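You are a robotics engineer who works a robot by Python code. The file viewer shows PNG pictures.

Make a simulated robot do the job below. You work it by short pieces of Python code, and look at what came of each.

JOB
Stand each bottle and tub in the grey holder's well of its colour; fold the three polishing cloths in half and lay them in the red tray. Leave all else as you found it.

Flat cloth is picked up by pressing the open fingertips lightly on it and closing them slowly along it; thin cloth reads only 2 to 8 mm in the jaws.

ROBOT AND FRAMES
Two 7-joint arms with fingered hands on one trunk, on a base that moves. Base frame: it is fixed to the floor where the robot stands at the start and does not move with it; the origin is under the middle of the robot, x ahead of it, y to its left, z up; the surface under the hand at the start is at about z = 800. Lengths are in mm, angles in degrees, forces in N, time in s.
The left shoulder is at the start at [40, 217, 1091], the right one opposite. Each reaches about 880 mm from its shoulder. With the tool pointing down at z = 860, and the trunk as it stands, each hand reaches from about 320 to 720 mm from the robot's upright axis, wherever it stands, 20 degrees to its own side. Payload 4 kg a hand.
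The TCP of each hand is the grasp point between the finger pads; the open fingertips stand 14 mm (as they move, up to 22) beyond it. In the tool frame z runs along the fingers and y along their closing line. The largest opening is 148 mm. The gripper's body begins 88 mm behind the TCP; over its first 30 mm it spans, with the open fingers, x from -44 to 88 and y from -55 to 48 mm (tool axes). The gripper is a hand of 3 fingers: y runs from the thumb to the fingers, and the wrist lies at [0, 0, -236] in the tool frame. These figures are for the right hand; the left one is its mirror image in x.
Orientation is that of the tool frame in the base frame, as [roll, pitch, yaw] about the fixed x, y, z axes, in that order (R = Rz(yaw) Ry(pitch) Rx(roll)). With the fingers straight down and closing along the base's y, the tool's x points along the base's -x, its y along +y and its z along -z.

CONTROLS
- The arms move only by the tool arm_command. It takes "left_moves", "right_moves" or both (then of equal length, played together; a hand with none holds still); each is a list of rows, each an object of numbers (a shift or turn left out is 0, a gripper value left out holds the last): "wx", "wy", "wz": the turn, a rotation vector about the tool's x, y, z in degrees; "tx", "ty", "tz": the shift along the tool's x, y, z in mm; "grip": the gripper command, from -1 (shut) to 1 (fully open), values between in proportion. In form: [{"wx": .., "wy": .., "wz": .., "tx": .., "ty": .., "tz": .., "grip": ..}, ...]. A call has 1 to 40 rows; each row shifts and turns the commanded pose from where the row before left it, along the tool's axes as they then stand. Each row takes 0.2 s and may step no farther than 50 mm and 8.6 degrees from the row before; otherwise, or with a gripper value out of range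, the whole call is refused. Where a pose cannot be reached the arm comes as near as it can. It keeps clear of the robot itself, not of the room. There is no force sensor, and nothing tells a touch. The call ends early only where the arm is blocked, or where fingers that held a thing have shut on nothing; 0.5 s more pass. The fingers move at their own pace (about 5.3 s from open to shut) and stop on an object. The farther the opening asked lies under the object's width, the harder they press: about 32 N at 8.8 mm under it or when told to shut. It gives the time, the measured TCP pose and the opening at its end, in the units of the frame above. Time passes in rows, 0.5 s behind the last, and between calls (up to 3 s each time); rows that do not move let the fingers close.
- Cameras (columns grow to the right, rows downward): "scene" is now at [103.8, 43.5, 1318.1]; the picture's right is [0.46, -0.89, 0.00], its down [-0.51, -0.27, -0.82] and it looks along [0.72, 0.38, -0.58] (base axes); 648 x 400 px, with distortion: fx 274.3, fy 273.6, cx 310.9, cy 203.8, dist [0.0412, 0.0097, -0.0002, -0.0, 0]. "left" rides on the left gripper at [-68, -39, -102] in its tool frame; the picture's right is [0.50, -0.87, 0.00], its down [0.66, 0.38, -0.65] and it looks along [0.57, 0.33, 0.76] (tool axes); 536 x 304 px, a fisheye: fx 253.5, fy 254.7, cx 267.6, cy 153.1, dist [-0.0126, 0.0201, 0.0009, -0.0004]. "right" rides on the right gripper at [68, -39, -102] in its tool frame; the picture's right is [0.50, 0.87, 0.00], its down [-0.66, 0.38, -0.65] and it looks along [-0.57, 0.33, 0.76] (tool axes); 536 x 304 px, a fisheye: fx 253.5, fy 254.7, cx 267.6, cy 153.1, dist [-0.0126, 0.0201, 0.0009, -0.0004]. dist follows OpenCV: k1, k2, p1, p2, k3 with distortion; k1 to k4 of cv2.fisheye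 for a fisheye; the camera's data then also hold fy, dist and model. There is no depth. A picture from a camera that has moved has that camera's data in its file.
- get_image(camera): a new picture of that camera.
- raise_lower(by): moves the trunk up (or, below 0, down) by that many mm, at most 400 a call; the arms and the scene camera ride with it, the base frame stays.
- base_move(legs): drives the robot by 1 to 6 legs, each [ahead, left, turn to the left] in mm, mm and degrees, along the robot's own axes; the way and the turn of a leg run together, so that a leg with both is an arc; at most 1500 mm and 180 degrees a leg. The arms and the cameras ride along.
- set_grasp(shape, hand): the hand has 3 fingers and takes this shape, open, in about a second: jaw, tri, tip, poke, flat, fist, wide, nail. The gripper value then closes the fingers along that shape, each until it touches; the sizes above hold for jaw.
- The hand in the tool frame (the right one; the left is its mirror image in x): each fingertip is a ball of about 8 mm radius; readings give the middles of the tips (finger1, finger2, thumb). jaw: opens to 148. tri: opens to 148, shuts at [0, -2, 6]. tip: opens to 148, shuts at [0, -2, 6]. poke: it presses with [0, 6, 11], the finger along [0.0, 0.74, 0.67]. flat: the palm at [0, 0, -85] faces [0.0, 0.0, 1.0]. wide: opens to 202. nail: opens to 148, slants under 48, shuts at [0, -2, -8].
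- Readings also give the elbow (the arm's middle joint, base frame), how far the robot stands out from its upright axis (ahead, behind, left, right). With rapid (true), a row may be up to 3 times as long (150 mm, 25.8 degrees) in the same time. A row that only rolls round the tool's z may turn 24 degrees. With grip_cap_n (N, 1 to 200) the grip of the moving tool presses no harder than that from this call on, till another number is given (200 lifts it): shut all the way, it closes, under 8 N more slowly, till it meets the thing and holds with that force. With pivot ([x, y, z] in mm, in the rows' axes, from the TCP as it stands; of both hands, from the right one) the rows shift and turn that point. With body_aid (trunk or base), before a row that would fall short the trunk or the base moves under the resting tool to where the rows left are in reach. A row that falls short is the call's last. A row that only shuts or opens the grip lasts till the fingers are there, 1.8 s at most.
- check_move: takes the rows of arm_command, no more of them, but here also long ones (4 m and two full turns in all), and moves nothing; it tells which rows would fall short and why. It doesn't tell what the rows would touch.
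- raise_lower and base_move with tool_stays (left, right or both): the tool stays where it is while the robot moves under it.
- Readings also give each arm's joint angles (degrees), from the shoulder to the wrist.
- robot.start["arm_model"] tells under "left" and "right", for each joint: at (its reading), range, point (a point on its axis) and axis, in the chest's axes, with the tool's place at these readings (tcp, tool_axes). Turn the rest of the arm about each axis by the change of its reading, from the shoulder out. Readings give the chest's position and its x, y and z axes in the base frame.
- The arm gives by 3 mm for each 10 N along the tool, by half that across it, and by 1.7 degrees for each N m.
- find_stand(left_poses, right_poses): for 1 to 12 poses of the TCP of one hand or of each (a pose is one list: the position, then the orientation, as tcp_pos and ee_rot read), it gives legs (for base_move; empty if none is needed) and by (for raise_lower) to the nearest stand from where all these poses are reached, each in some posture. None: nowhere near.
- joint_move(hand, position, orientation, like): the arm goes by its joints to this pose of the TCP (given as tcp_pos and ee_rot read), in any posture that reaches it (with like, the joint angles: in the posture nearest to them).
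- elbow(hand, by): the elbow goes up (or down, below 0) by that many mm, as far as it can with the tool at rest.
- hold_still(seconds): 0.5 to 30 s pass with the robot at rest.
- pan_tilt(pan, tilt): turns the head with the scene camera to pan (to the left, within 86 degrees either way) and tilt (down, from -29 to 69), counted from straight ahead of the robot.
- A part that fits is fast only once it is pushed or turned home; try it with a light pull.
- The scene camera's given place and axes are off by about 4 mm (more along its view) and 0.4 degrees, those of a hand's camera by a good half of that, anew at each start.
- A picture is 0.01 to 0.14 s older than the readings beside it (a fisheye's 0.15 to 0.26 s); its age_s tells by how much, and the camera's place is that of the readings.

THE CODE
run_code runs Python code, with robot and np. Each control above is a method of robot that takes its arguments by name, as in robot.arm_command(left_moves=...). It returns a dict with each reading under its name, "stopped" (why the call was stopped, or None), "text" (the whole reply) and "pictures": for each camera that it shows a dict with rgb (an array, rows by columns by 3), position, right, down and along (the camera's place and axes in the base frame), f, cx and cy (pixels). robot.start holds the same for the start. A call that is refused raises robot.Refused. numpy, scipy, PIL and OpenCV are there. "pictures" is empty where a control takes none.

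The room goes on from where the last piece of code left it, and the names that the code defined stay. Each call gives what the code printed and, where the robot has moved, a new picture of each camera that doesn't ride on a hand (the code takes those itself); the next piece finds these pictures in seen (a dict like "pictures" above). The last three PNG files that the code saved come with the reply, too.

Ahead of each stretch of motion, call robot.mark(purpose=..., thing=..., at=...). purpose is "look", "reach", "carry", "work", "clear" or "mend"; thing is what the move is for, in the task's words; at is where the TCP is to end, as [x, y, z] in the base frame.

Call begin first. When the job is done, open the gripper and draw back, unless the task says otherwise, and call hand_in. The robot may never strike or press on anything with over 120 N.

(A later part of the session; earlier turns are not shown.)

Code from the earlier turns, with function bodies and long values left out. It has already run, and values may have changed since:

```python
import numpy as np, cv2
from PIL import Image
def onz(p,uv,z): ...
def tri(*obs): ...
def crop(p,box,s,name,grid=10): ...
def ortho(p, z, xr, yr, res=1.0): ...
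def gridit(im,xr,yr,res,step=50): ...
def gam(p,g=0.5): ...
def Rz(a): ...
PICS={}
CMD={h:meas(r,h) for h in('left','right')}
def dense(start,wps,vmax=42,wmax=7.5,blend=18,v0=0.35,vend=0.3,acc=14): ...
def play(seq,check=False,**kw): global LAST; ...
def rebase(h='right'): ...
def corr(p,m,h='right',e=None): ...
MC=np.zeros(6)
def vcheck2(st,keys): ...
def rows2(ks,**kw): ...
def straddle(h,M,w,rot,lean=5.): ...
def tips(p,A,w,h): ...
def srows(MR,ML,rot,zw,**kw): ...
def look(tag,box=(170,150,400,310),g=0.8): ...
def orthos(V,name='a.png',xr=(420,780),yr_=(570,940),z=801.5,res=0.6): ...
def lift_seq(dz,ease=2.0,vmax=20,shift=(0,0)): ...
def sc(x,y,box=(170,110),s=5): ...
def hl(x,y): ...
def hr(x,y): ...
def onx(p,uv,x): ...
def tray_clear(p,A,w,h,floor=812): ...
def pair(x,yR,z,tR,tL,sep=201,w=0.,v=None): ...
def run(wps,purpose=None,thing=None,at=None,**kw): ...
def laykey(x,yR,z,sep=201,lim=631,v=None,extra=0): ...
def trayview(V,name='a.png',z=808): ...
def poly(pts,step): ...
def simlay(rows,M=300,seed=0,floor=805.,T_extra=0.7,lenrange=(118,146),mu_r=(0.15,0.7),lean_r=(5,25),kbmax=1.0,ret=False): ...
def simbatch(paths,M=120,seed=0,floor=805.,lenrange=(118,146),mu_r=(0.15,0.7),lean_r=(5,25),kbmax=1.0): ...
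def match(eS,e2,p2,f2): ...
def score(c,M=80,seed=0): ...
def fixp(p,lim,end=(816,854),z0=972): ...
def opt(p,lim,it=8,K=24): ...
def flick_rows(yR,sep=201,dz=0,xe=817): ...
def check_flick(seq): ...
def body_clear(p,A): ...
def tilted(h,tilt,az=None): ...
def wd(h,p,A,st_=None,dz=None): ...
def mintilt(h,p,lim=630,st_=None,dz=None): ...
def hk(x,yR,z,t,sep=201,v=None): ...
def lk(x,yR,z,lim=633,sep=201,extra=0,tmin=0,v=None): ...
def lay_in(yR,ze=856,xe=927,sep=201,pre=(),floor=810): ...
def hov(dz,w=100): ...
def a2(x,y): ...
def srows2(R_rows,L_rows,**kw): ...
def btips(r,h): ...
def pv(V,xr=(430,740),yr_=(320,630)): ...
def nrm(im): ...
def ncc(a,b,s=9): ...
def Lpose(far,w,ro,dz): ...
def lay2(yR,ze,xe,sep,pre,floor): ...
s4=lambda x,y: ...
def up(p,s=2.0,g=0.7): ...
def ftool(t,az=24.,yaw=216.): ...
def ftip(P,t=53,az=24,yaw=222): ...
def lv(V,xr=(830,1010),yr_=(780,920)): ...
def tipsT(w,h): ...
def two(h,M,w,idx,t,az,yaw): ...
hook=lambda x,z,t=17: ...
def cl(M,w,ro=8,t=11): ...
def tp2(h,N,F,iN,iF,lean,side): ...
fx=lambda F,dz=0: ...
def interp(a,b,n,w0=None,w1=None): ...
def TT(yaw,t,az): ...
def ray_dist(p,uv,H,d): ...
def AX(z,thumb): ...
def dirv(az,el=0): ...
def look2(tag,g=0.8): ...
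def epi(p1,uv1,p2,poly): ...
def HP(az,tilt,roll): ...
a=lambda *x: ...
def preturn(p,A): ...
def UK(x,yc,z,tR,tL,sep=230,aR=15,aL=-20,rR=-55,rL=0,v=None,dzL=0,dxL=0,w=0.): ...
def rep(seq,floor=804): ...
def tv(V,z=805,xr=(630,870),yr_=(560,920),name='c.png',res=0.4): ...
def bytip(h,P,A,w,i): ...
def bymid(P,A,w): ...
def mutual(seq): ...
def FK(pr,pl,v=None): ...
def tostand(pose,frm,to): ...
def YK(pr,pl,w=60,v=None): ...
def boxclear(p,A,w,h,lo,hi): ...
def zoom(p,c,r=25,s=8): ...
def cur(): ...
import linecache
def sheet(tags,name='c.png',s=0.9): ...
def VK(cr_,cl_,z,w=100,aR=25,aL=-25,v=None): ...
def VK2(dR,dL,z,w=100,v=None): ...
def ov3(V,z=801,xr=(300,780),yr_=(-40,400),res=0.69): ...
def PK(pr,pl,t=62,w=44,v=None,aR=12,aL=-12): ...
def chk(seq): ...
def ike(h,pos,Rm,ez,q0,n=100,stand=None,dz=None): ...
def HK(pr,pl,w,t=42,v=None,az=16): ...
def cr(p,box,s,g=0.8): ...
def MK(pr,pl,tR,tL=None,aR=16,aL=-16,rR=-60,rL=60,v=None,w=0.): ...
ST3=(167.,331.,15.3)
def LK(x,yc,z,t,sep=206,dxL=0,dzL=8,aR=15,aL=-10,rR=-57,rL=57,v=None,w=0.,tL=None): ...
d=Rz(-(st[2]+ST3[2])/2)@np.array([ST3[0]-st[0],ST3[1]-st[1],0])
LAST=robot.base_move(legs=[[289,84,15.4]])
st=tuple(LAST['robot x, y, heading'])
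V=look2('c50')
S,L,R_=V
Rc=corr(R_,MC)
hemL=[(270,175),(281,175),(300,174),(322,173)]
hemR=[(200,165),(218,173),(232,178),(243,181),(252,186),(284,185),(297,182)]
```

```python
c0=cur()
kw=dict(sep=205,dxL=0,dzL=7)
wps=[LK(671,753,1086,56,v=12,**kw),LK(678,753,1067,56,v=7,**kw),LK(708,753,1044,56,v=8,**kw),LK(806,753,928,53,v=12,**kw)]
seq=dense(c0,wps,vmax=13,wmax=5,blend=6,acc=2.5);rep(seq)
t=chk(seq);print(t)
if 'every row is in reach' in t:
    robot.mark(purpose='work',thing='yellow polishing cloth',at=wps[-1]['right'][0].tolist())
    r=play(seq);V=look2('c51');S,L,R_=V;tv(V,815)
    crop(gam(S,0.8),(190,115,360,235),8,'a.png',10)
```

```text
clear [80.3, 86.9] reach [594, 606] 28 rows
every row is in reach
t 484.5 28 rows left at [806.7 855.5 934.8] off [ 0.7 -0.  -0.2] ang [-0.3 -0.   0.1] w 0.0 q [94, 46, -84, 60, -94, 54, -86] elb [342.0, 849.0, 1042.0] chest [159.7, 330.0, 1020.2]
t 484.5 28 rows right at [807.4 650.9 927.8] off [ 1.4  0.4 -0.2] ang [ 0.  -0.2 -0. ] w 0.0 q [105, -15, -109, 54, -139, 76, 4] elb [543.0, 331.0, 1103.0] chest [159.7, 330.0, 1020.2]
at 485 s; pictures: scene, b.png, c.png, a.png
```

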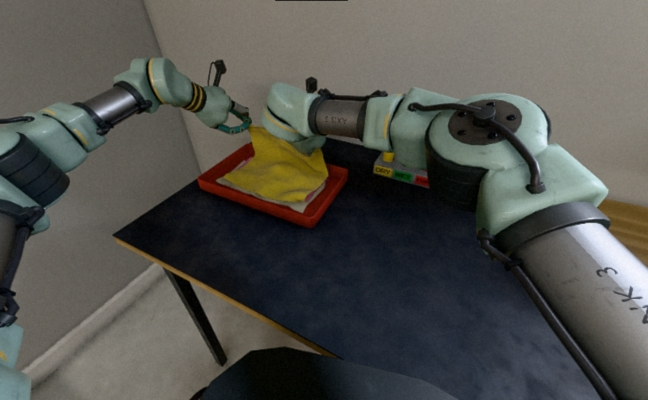

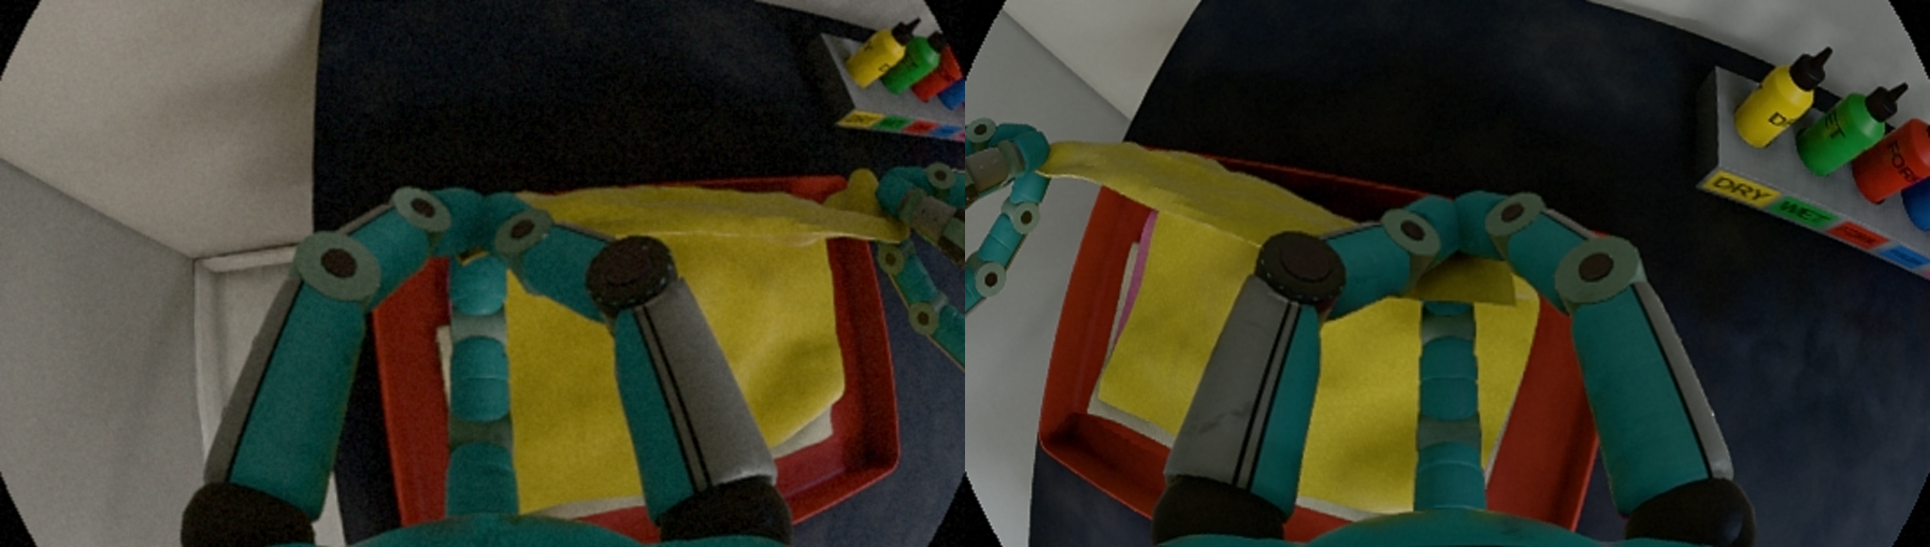

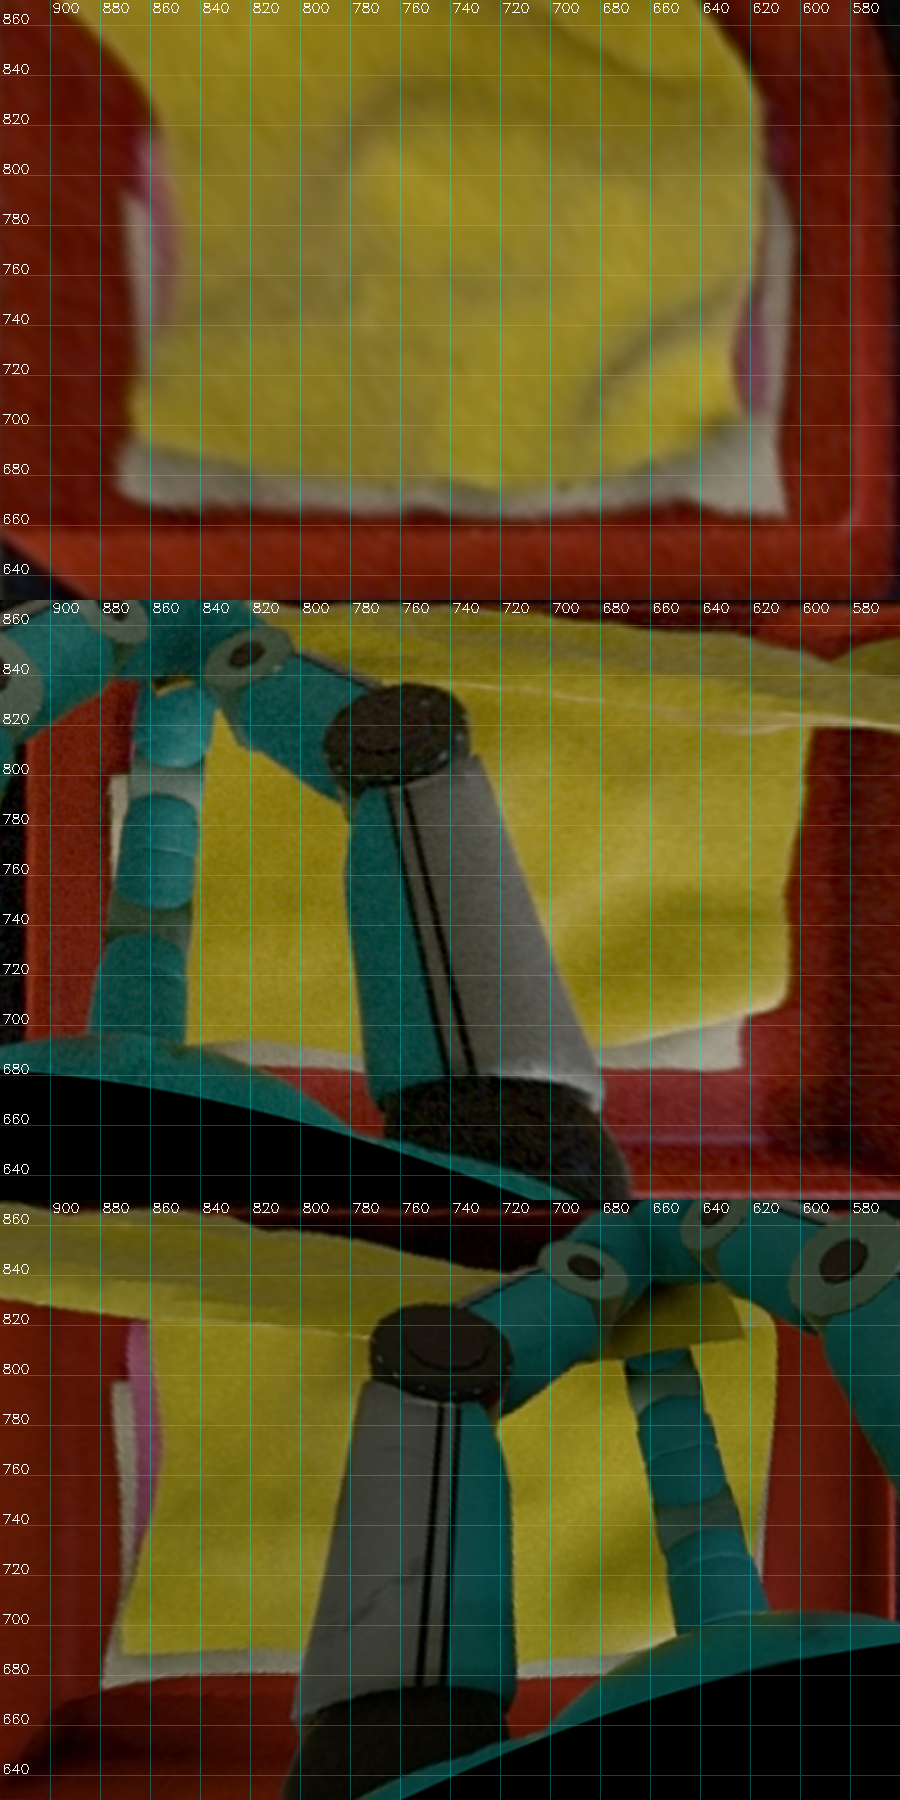

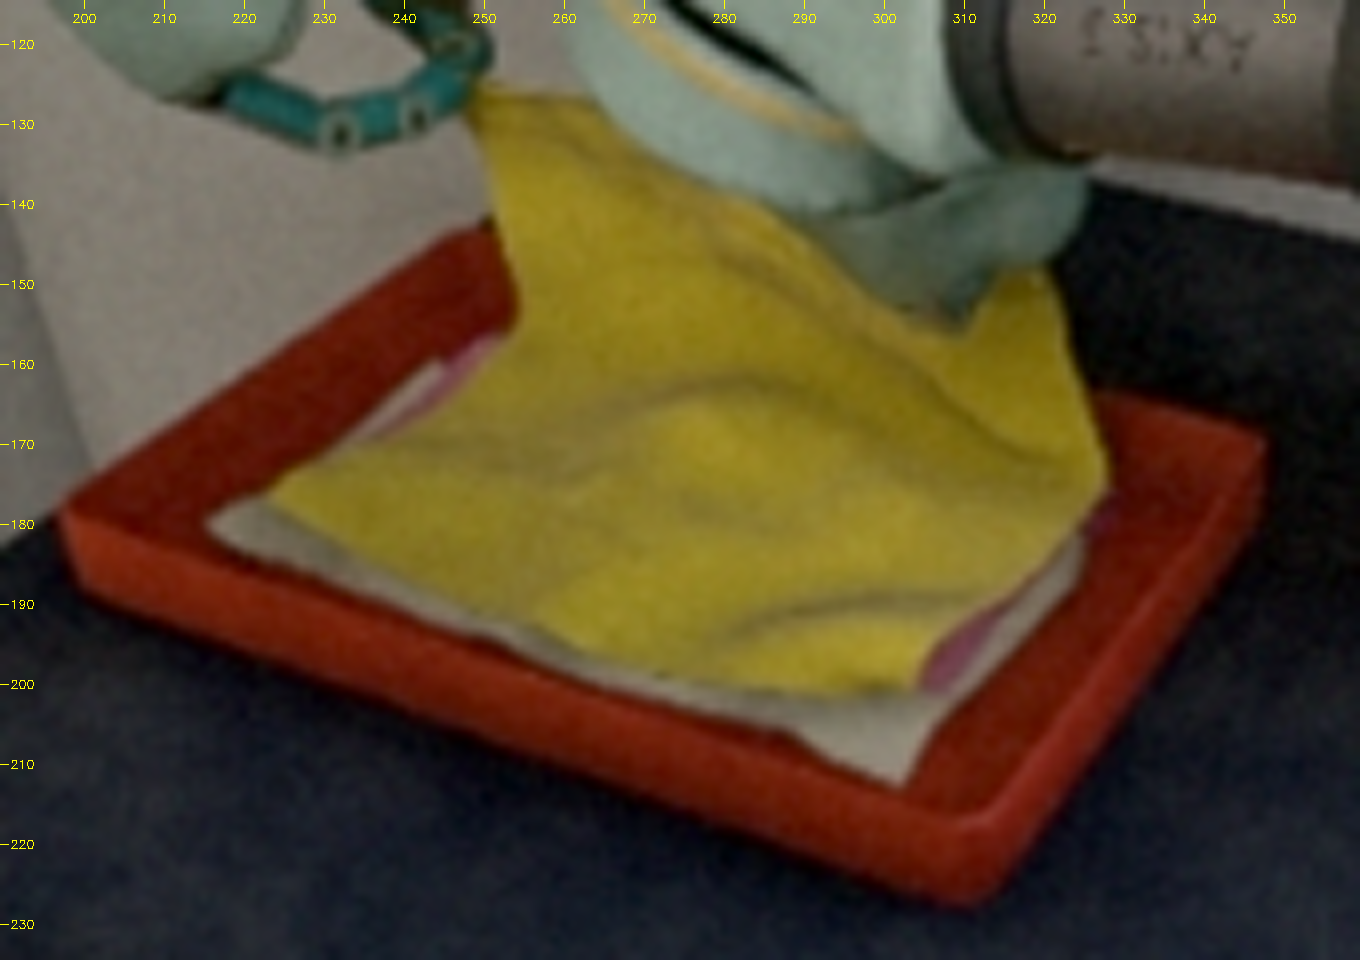

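```python
Rc=corr(R_,MC)
Image.fromarray(np.hstack([cr(L,(400,170,490,260),10,0.6),cr(S,(260,165,350,255),10,0.6)])).save('a.png')
Image.fromarray(cr(R_,(250,180,340,304),8,0.6)).save('b.png')
print(tri((L,np.array([467.5,221.])),(S,np.array([304.5,200.3]))))
print(tri((Rc,np.array([(1098-965)/1.8,400/1.8])),(S,np.array([223.3,176.]))))
```

```text
(array([704.8, 618.2, 820.1]), [[-1.4, 2.0], [1.1, -0.7]])
(array([690.7, 859.6, 822.8]), [[1.4, 0.2], [-0.5, -0.5]])
at 485 s; pictures: a.png, b.png
```

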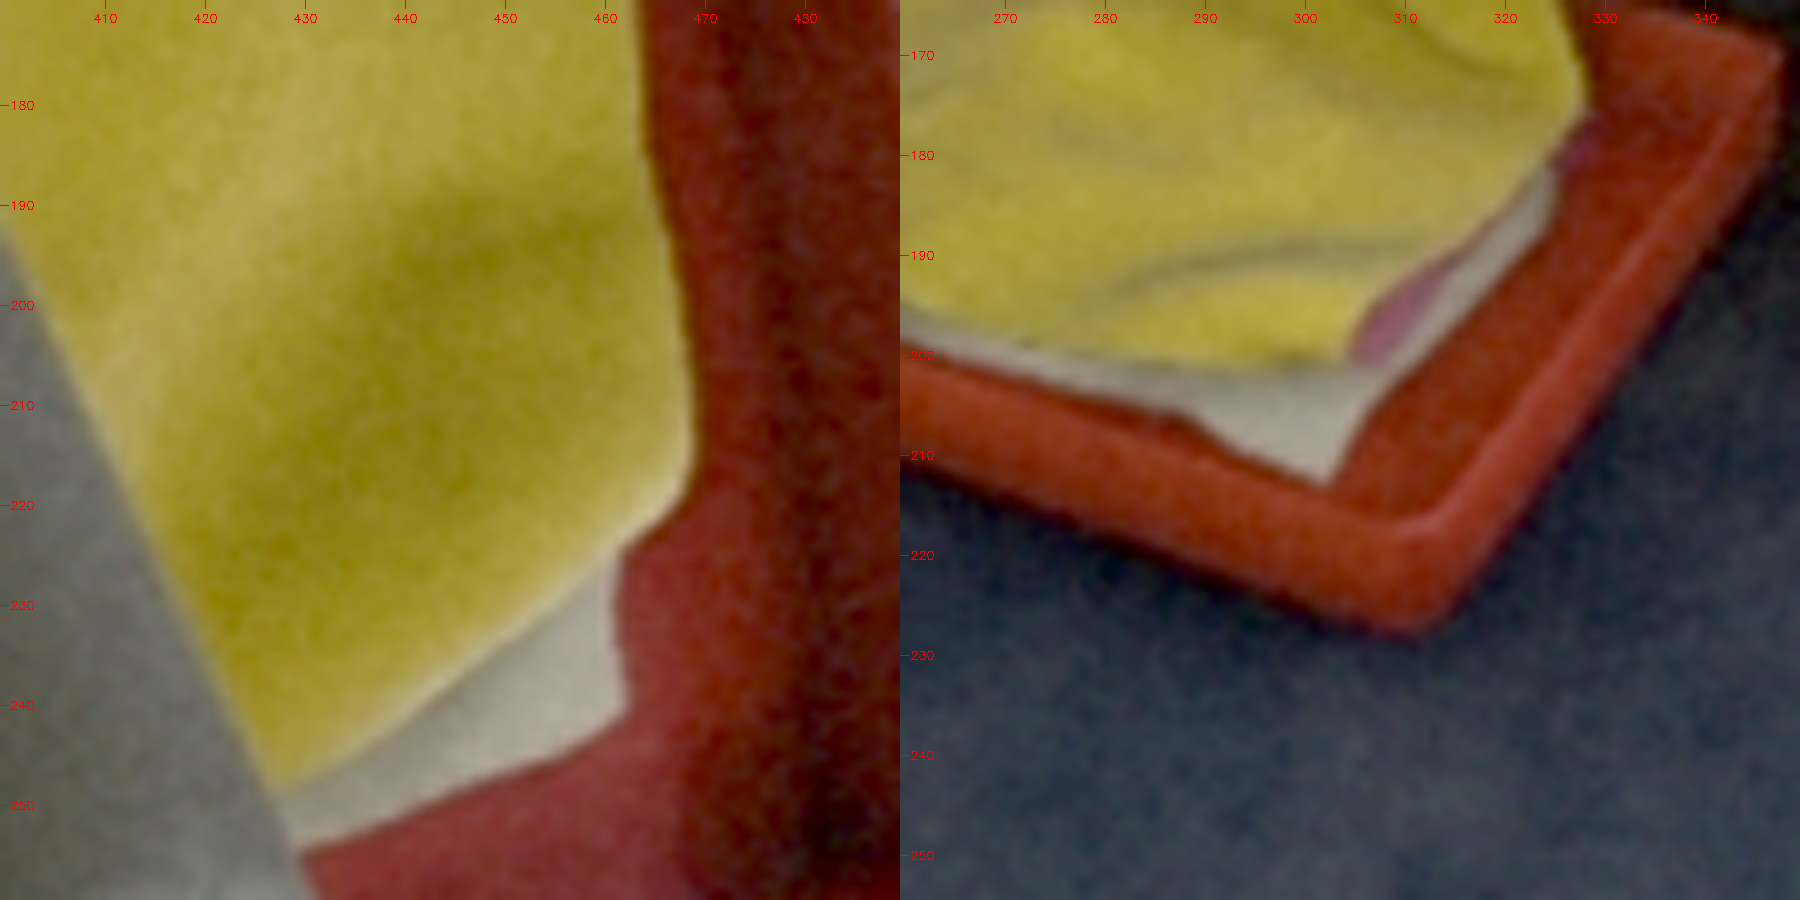

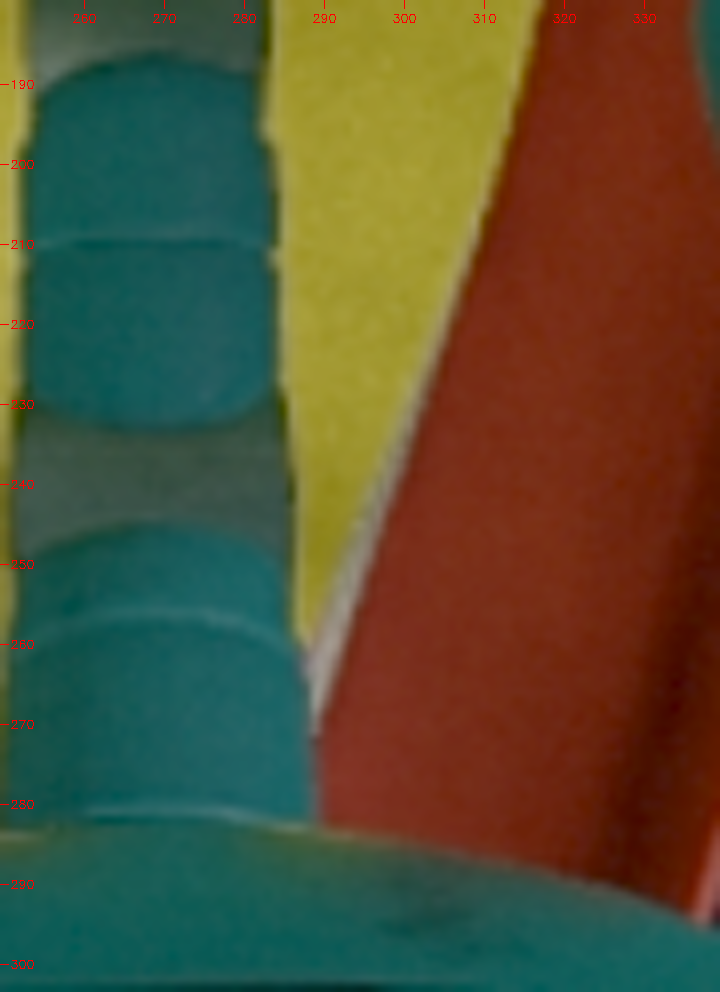

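```python
c0=cur()
wps=[LK(776,752,922,49,sep=205,dxL=-4,dzL=5,v=12),LK(735,752,898,44,sep=205,dxL=-9,dzL=3,v=11),LK(720,752,878,40,sep=205,dxL=-12,dzL=1,v=9),LK(717,752,857,37,sep=205,dxL=-13,dzL=-1,v=7)]
seq=dense(c0,wps,vmax=14,wmax=5,blend=8,acc=2.5);rep(seq,820)
print([tray_clear(*wps[-1][h][:2],34,h,820) for h in('right','left')])
t=chk(seq);print(t)
if 'every row is in reach' in t:
    robot.mark(purpose='work',thing='yellow polishing cloth',at=wps[-1]['right'][0].tolist())
    r=play(seq);print(btips(r,'left'),btips(r,'right'));V=look2('c52');S,L,R_=V;tv(V,822)
    crop(gam(S,0.8),(190,115,360,235),8,'a.png',10)
```

```text
clear [8.3, 12.8] reach [591, 604] 17 rows
[6.7, 2.7]
every row is in reach
t 488.3 17 rows left at [704.4 854.7 855.7] off [ 0.4  0.2 -0.3] ang [ 0.1 -0.1 -0. ] w 0.0 q [97, 56, -96, 79, -102, 62, -77] elb [281.0, 882.0, 1044.0] chest [159.2, 330.2, 1020.0]
t 488.3 17 rows right at [718.2 649.9 856.9] off [ 1.2  0.4 -0.1] ang [ 0.  -0.3 -0.3] w 0.0 q [104, -16, -107, 62, -131, 84, 3] elb [542.0, 336.0, 1093.0] chest [159.2, 330.2, 1020.0]
[[711.8, 859.5, 852.3], [702.3, 857.1, 843.7], [710.5, 849.4, 851.2]] [[718.9, 642.8, 848.4], [714.9, 656.5, 845.8], [720.3, 651.0, 854.0]]
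at 488 s; pictures: scene, b.png, c.png, a.png
```

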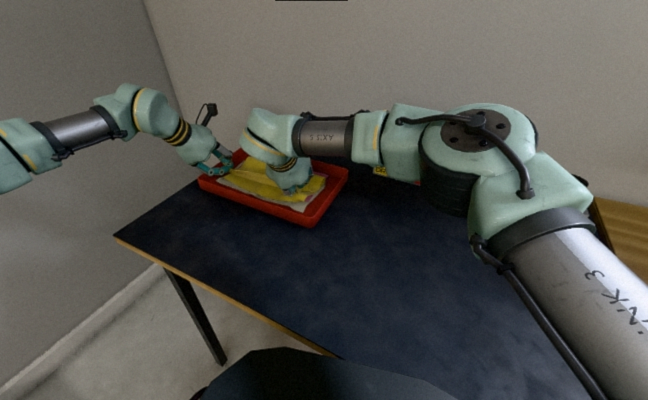

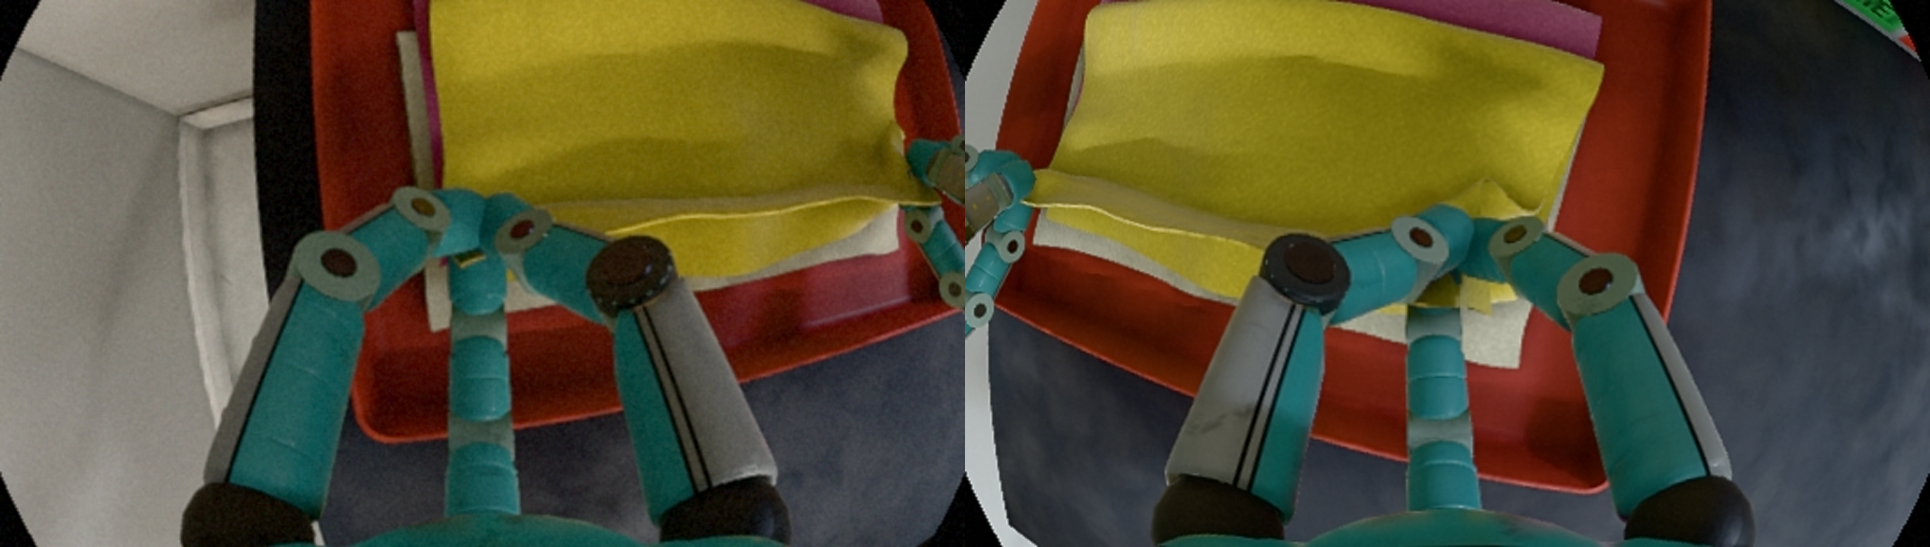

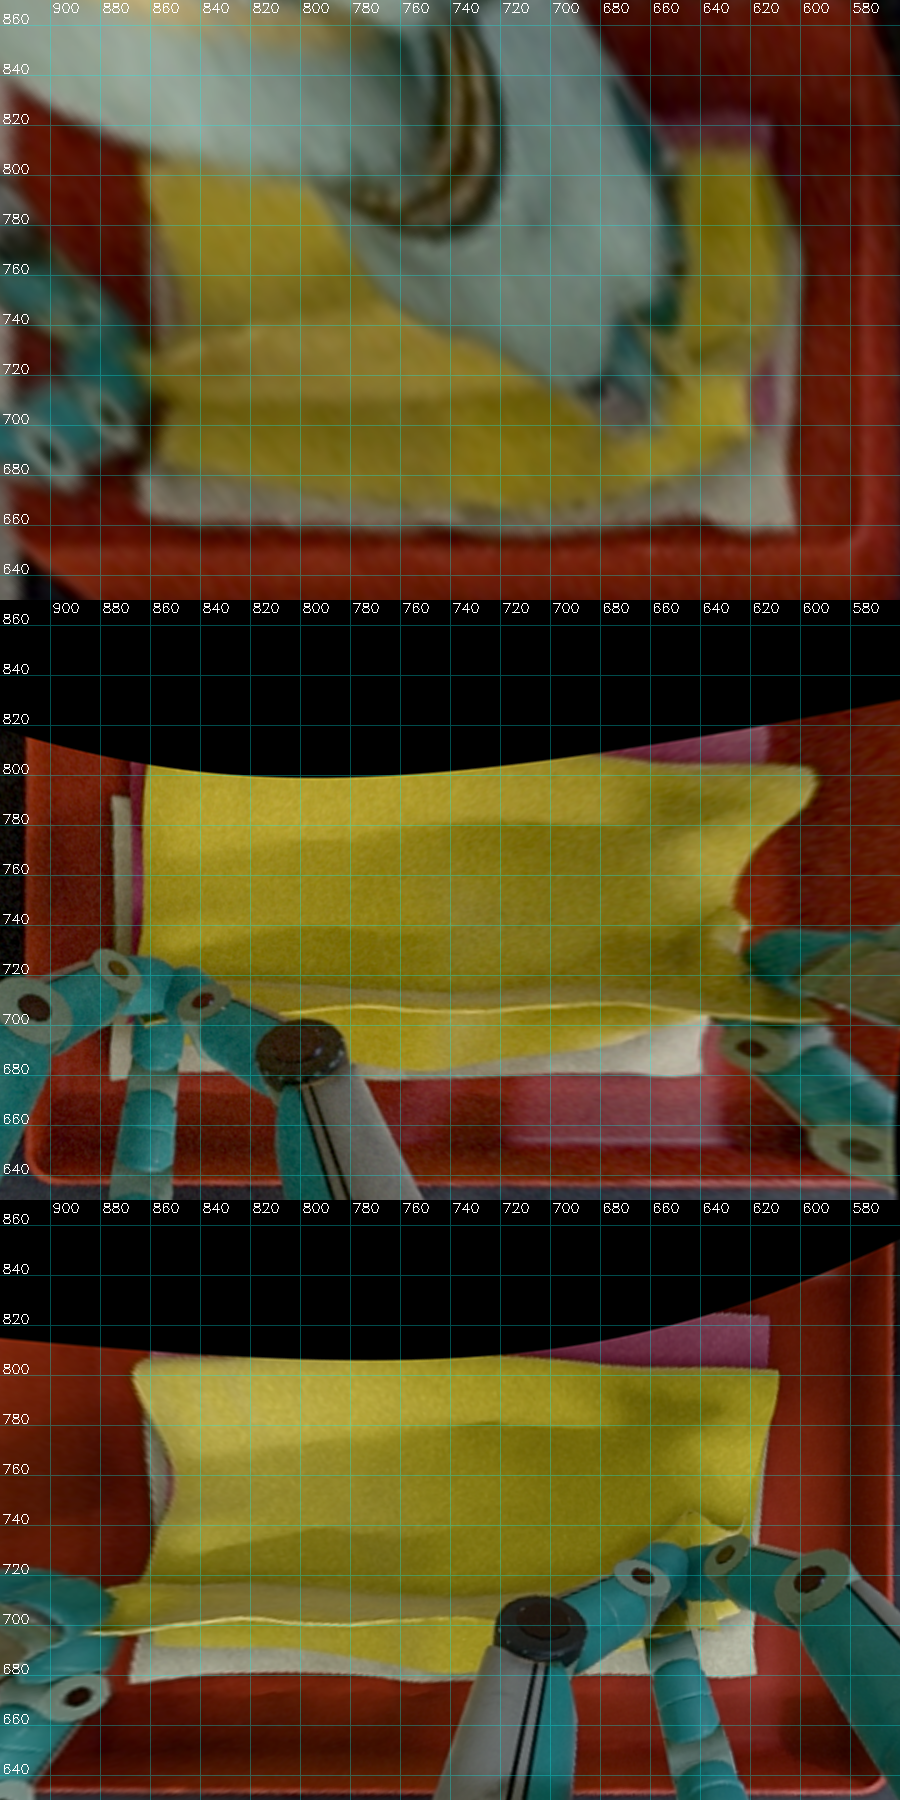

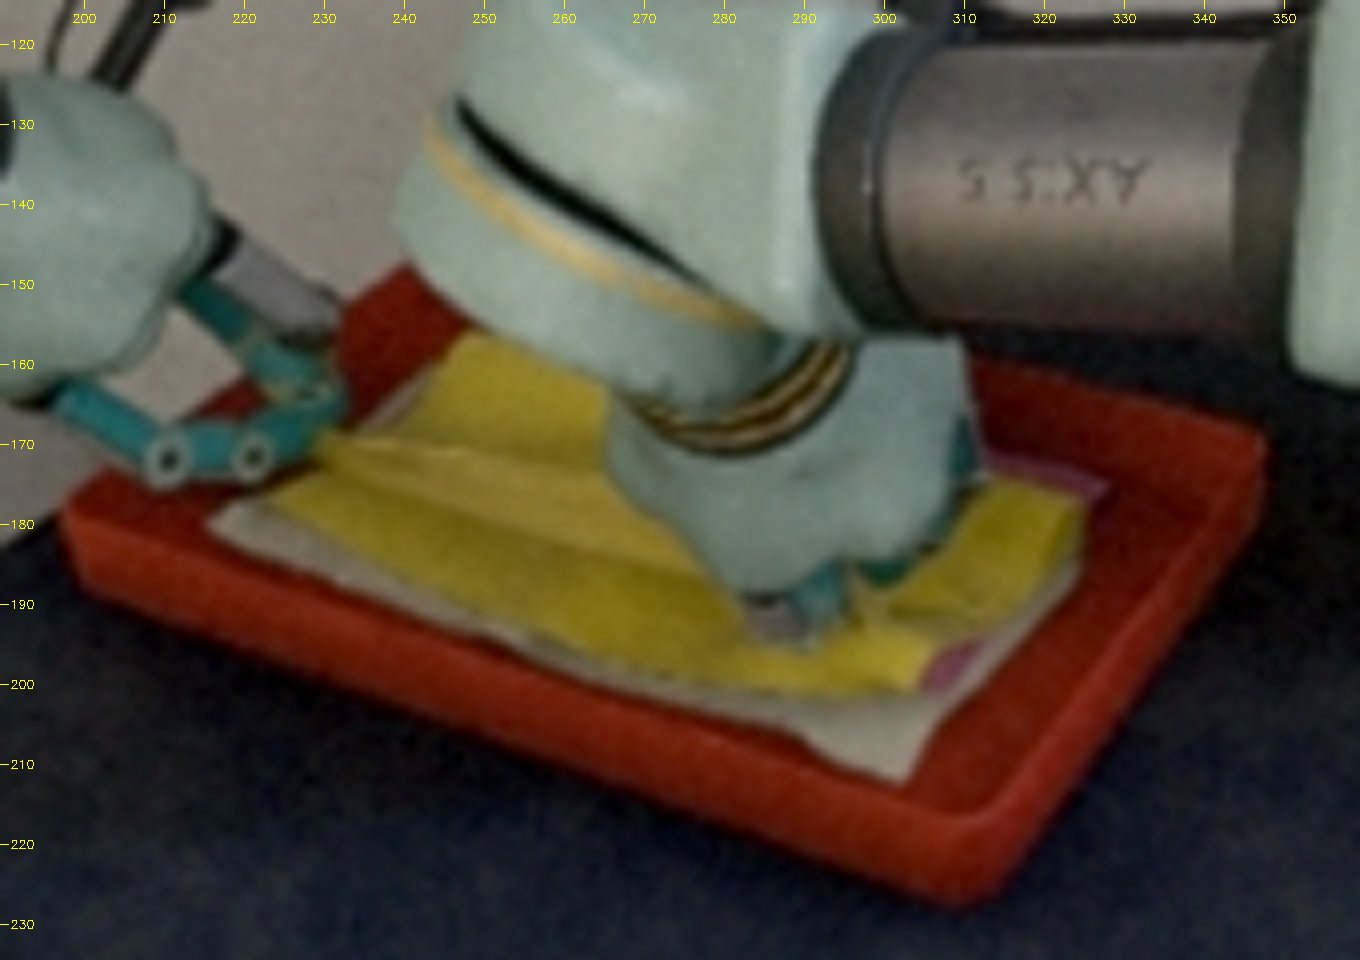

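```python
E=wps[-1]
O={h:(E[h][0]+[0,0,0],E[h][1],32.) for h in('right','left')}
s1={h:interp((*CMD[h],8.),O[h],5) for h in O}
B1={h:(O[h][0]+[-22,0,7],O[h][1],40.) for h in O}
B2={'right':bytip('right',(640,640,852),HP(22,37,-60),50,1),'left':bytip('left',(636,842,852),HP(-4,37,60),50,1)}
s2=dense(O,[dict(B1,v=7),dict(B2,v=12)],vmax=14,wmax=5,blend=5,acc=3)
seq={h:s1[h]+s2[h] for h in O};rep(seq,820)
print([[tray_clear(*k,h,815) for k in seq[h]] for h in seq])
t=chk(seq);print(t)
if 'every row is in reach' in t:
    robot.mark(purpose='clear',thing='yellow polishing cloth',at=B2['right'][0].round().tolist())
    r=play(seq);print(btips(r,'left'),btips(r,'right'));V=look2('c53');S,L,R_=V;tv(V,822)
    crop(gam(S,0.8),(190,115,360,235),8,'a.png',10)
```

```text
clear [4.4, 0.4] reach [587, 542] 14 rows
[[11.9, 11.5, 10.8, 10.0, 9.3, 8.5, 7.3, 5.7, 4.4, 5.0, 5.4, 5.6, 6.6, 7.5], [7.1, 6.2, 5.1, 4.1, 3.2, 2.3, 0.7, 0.4, 1.0, 2.1, 3.2, 5.0, 6.7, 8.2]]
every row is in reach
t 493.0 14 rows right at [661.9 648.8 875.9] off [ 0.8  0.3 -0.8] ang [ 0.   0.  -0.1] w 49.3 q [108, -13, -105, 77, -131, 85, 4] elb [545.0, 319.0, 1123.0] chest [158.9, 330.0, 1020.0]
t 493.0 14 rows left at [658.9 840.6 876.4] off [ 0.2  0.2 -0.3] ang [0.  0.2 0.1] w 50.4 q [101, 63, -97, 95, -112, 66, -63] elb [239.0, 896.0, 1054.0] chest [158.9, 330.0, 1020.0]
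[[677.2, 867.4, 881.6], [637.1, 842.2, 852.3], [673.5, 810.3, 880.5]] [[688.0, 628.6, 881.7], [640.9, 639.7, 851.4], [667.1, 681.4, 880.6]]
at 493 s; pictures: scene, b.png, c.png, a.png
```

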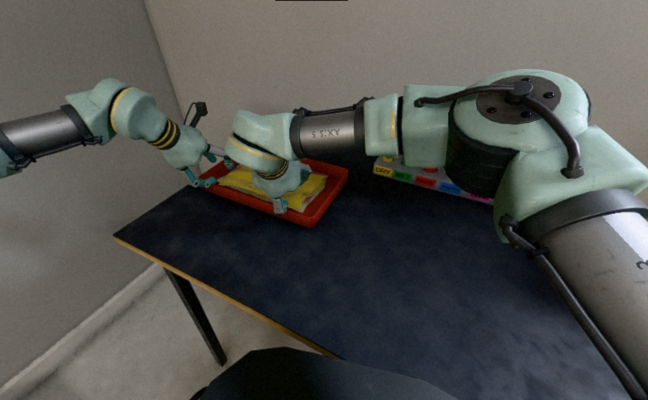

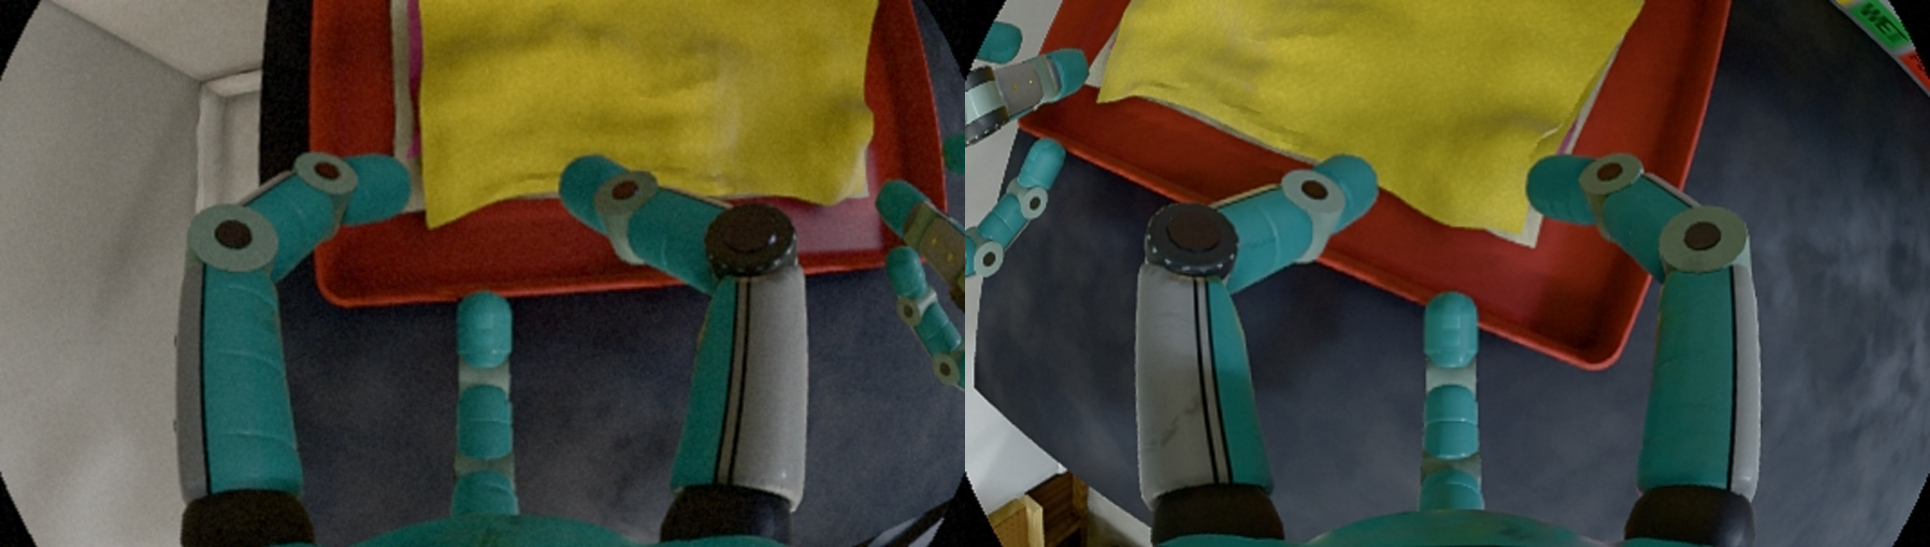

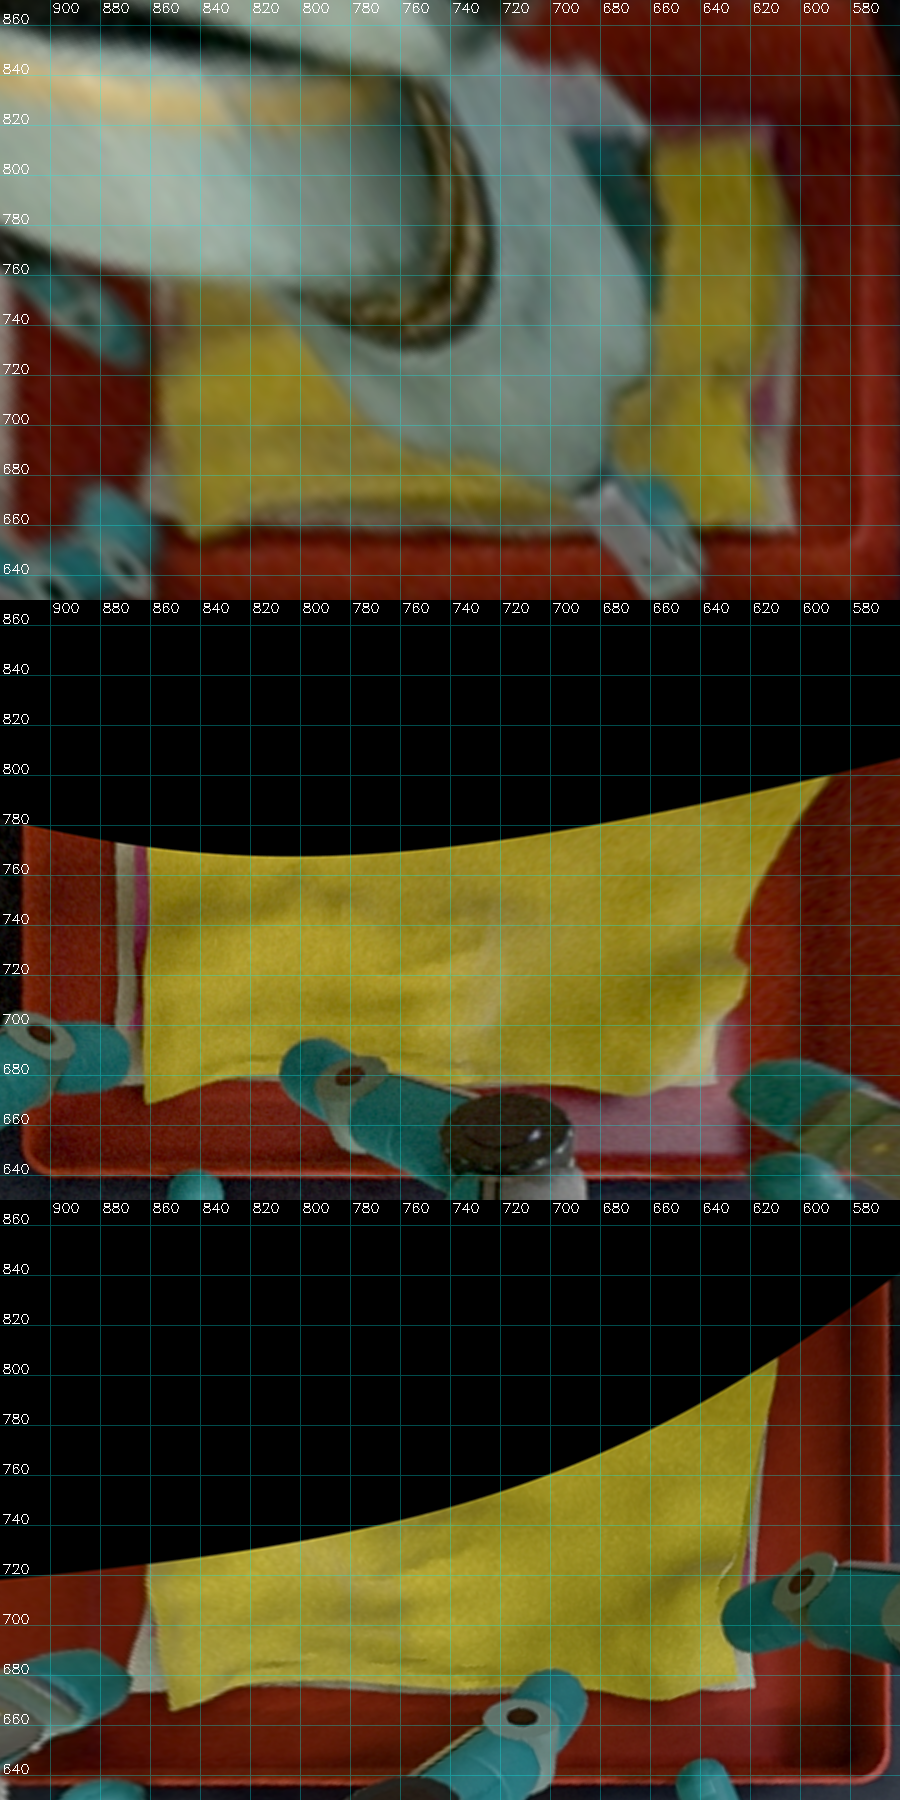

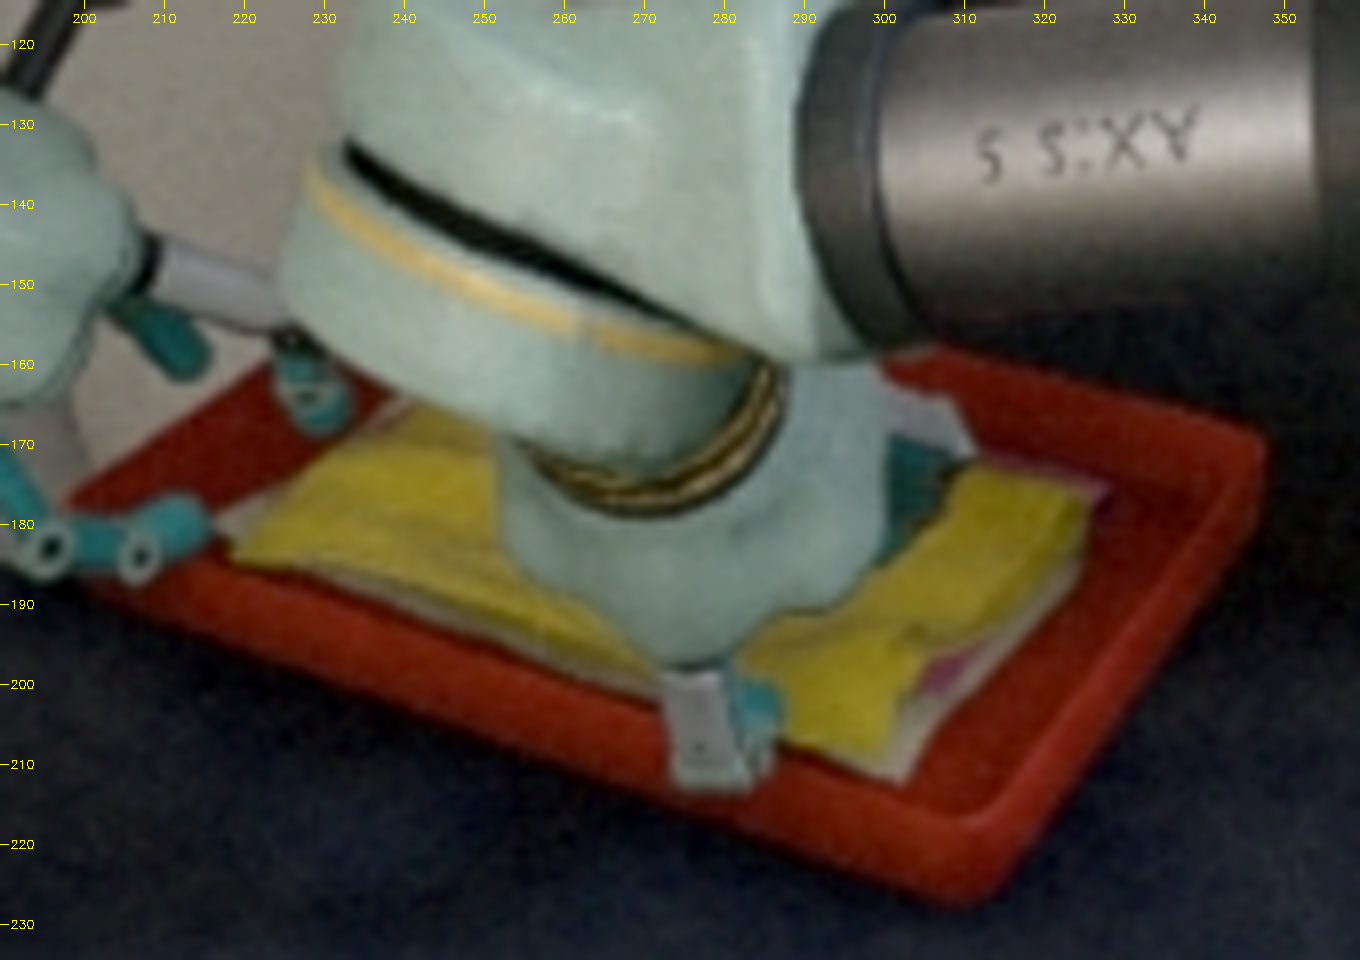

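```python
Rc=corr(R_,MC)
print('top L',tri((L,np.array([428/1.8,228/1.8])),(Rc,np.array([(1098-965)/1.8,102/1.8])),(S,np.array([218.3,184.5]))))
print('top R',tri((Rc,np.array([(1523-965)/1.8,232/1.8])),(S,np.array([299.,209]))))
print('nose R',tri((corr(PICS['c52_right'],MC),np.array([(1604-965)/1.8,66/1.8])),(PICS['c52_left'],np.array([905/1.8,42/1.8]))))
xr=(660,860);yr_=(590,900)
ims=[np.hstack([gridit(ortho(gam(p,0.7),816,xr,yr_,0.48),xr,yr_,0.48,20) for p in (PICS[t+'_scene'],PICS[t+'_left'],corr(PICS[t+'_right'],MC))]) for t in ('c27','c28','c29','c30')]
Image.fromarray(np.vstack(ims)).save('a.png')
```

```text
top L (array([668.1, 862.6, 808.1]), [[1.0, 1.4], [2.0, -1.3], [-0.8, -0.4]])
top R (array([680. , 622.7, 807.4]), [[-0.6, 0.2], [0.2, -0.1]])
nose R (array([793. , 611.1, 832.6]), [[-0.8, 3.9], [0.1, -2.7]])
at 493 s; pictures: a.png
```

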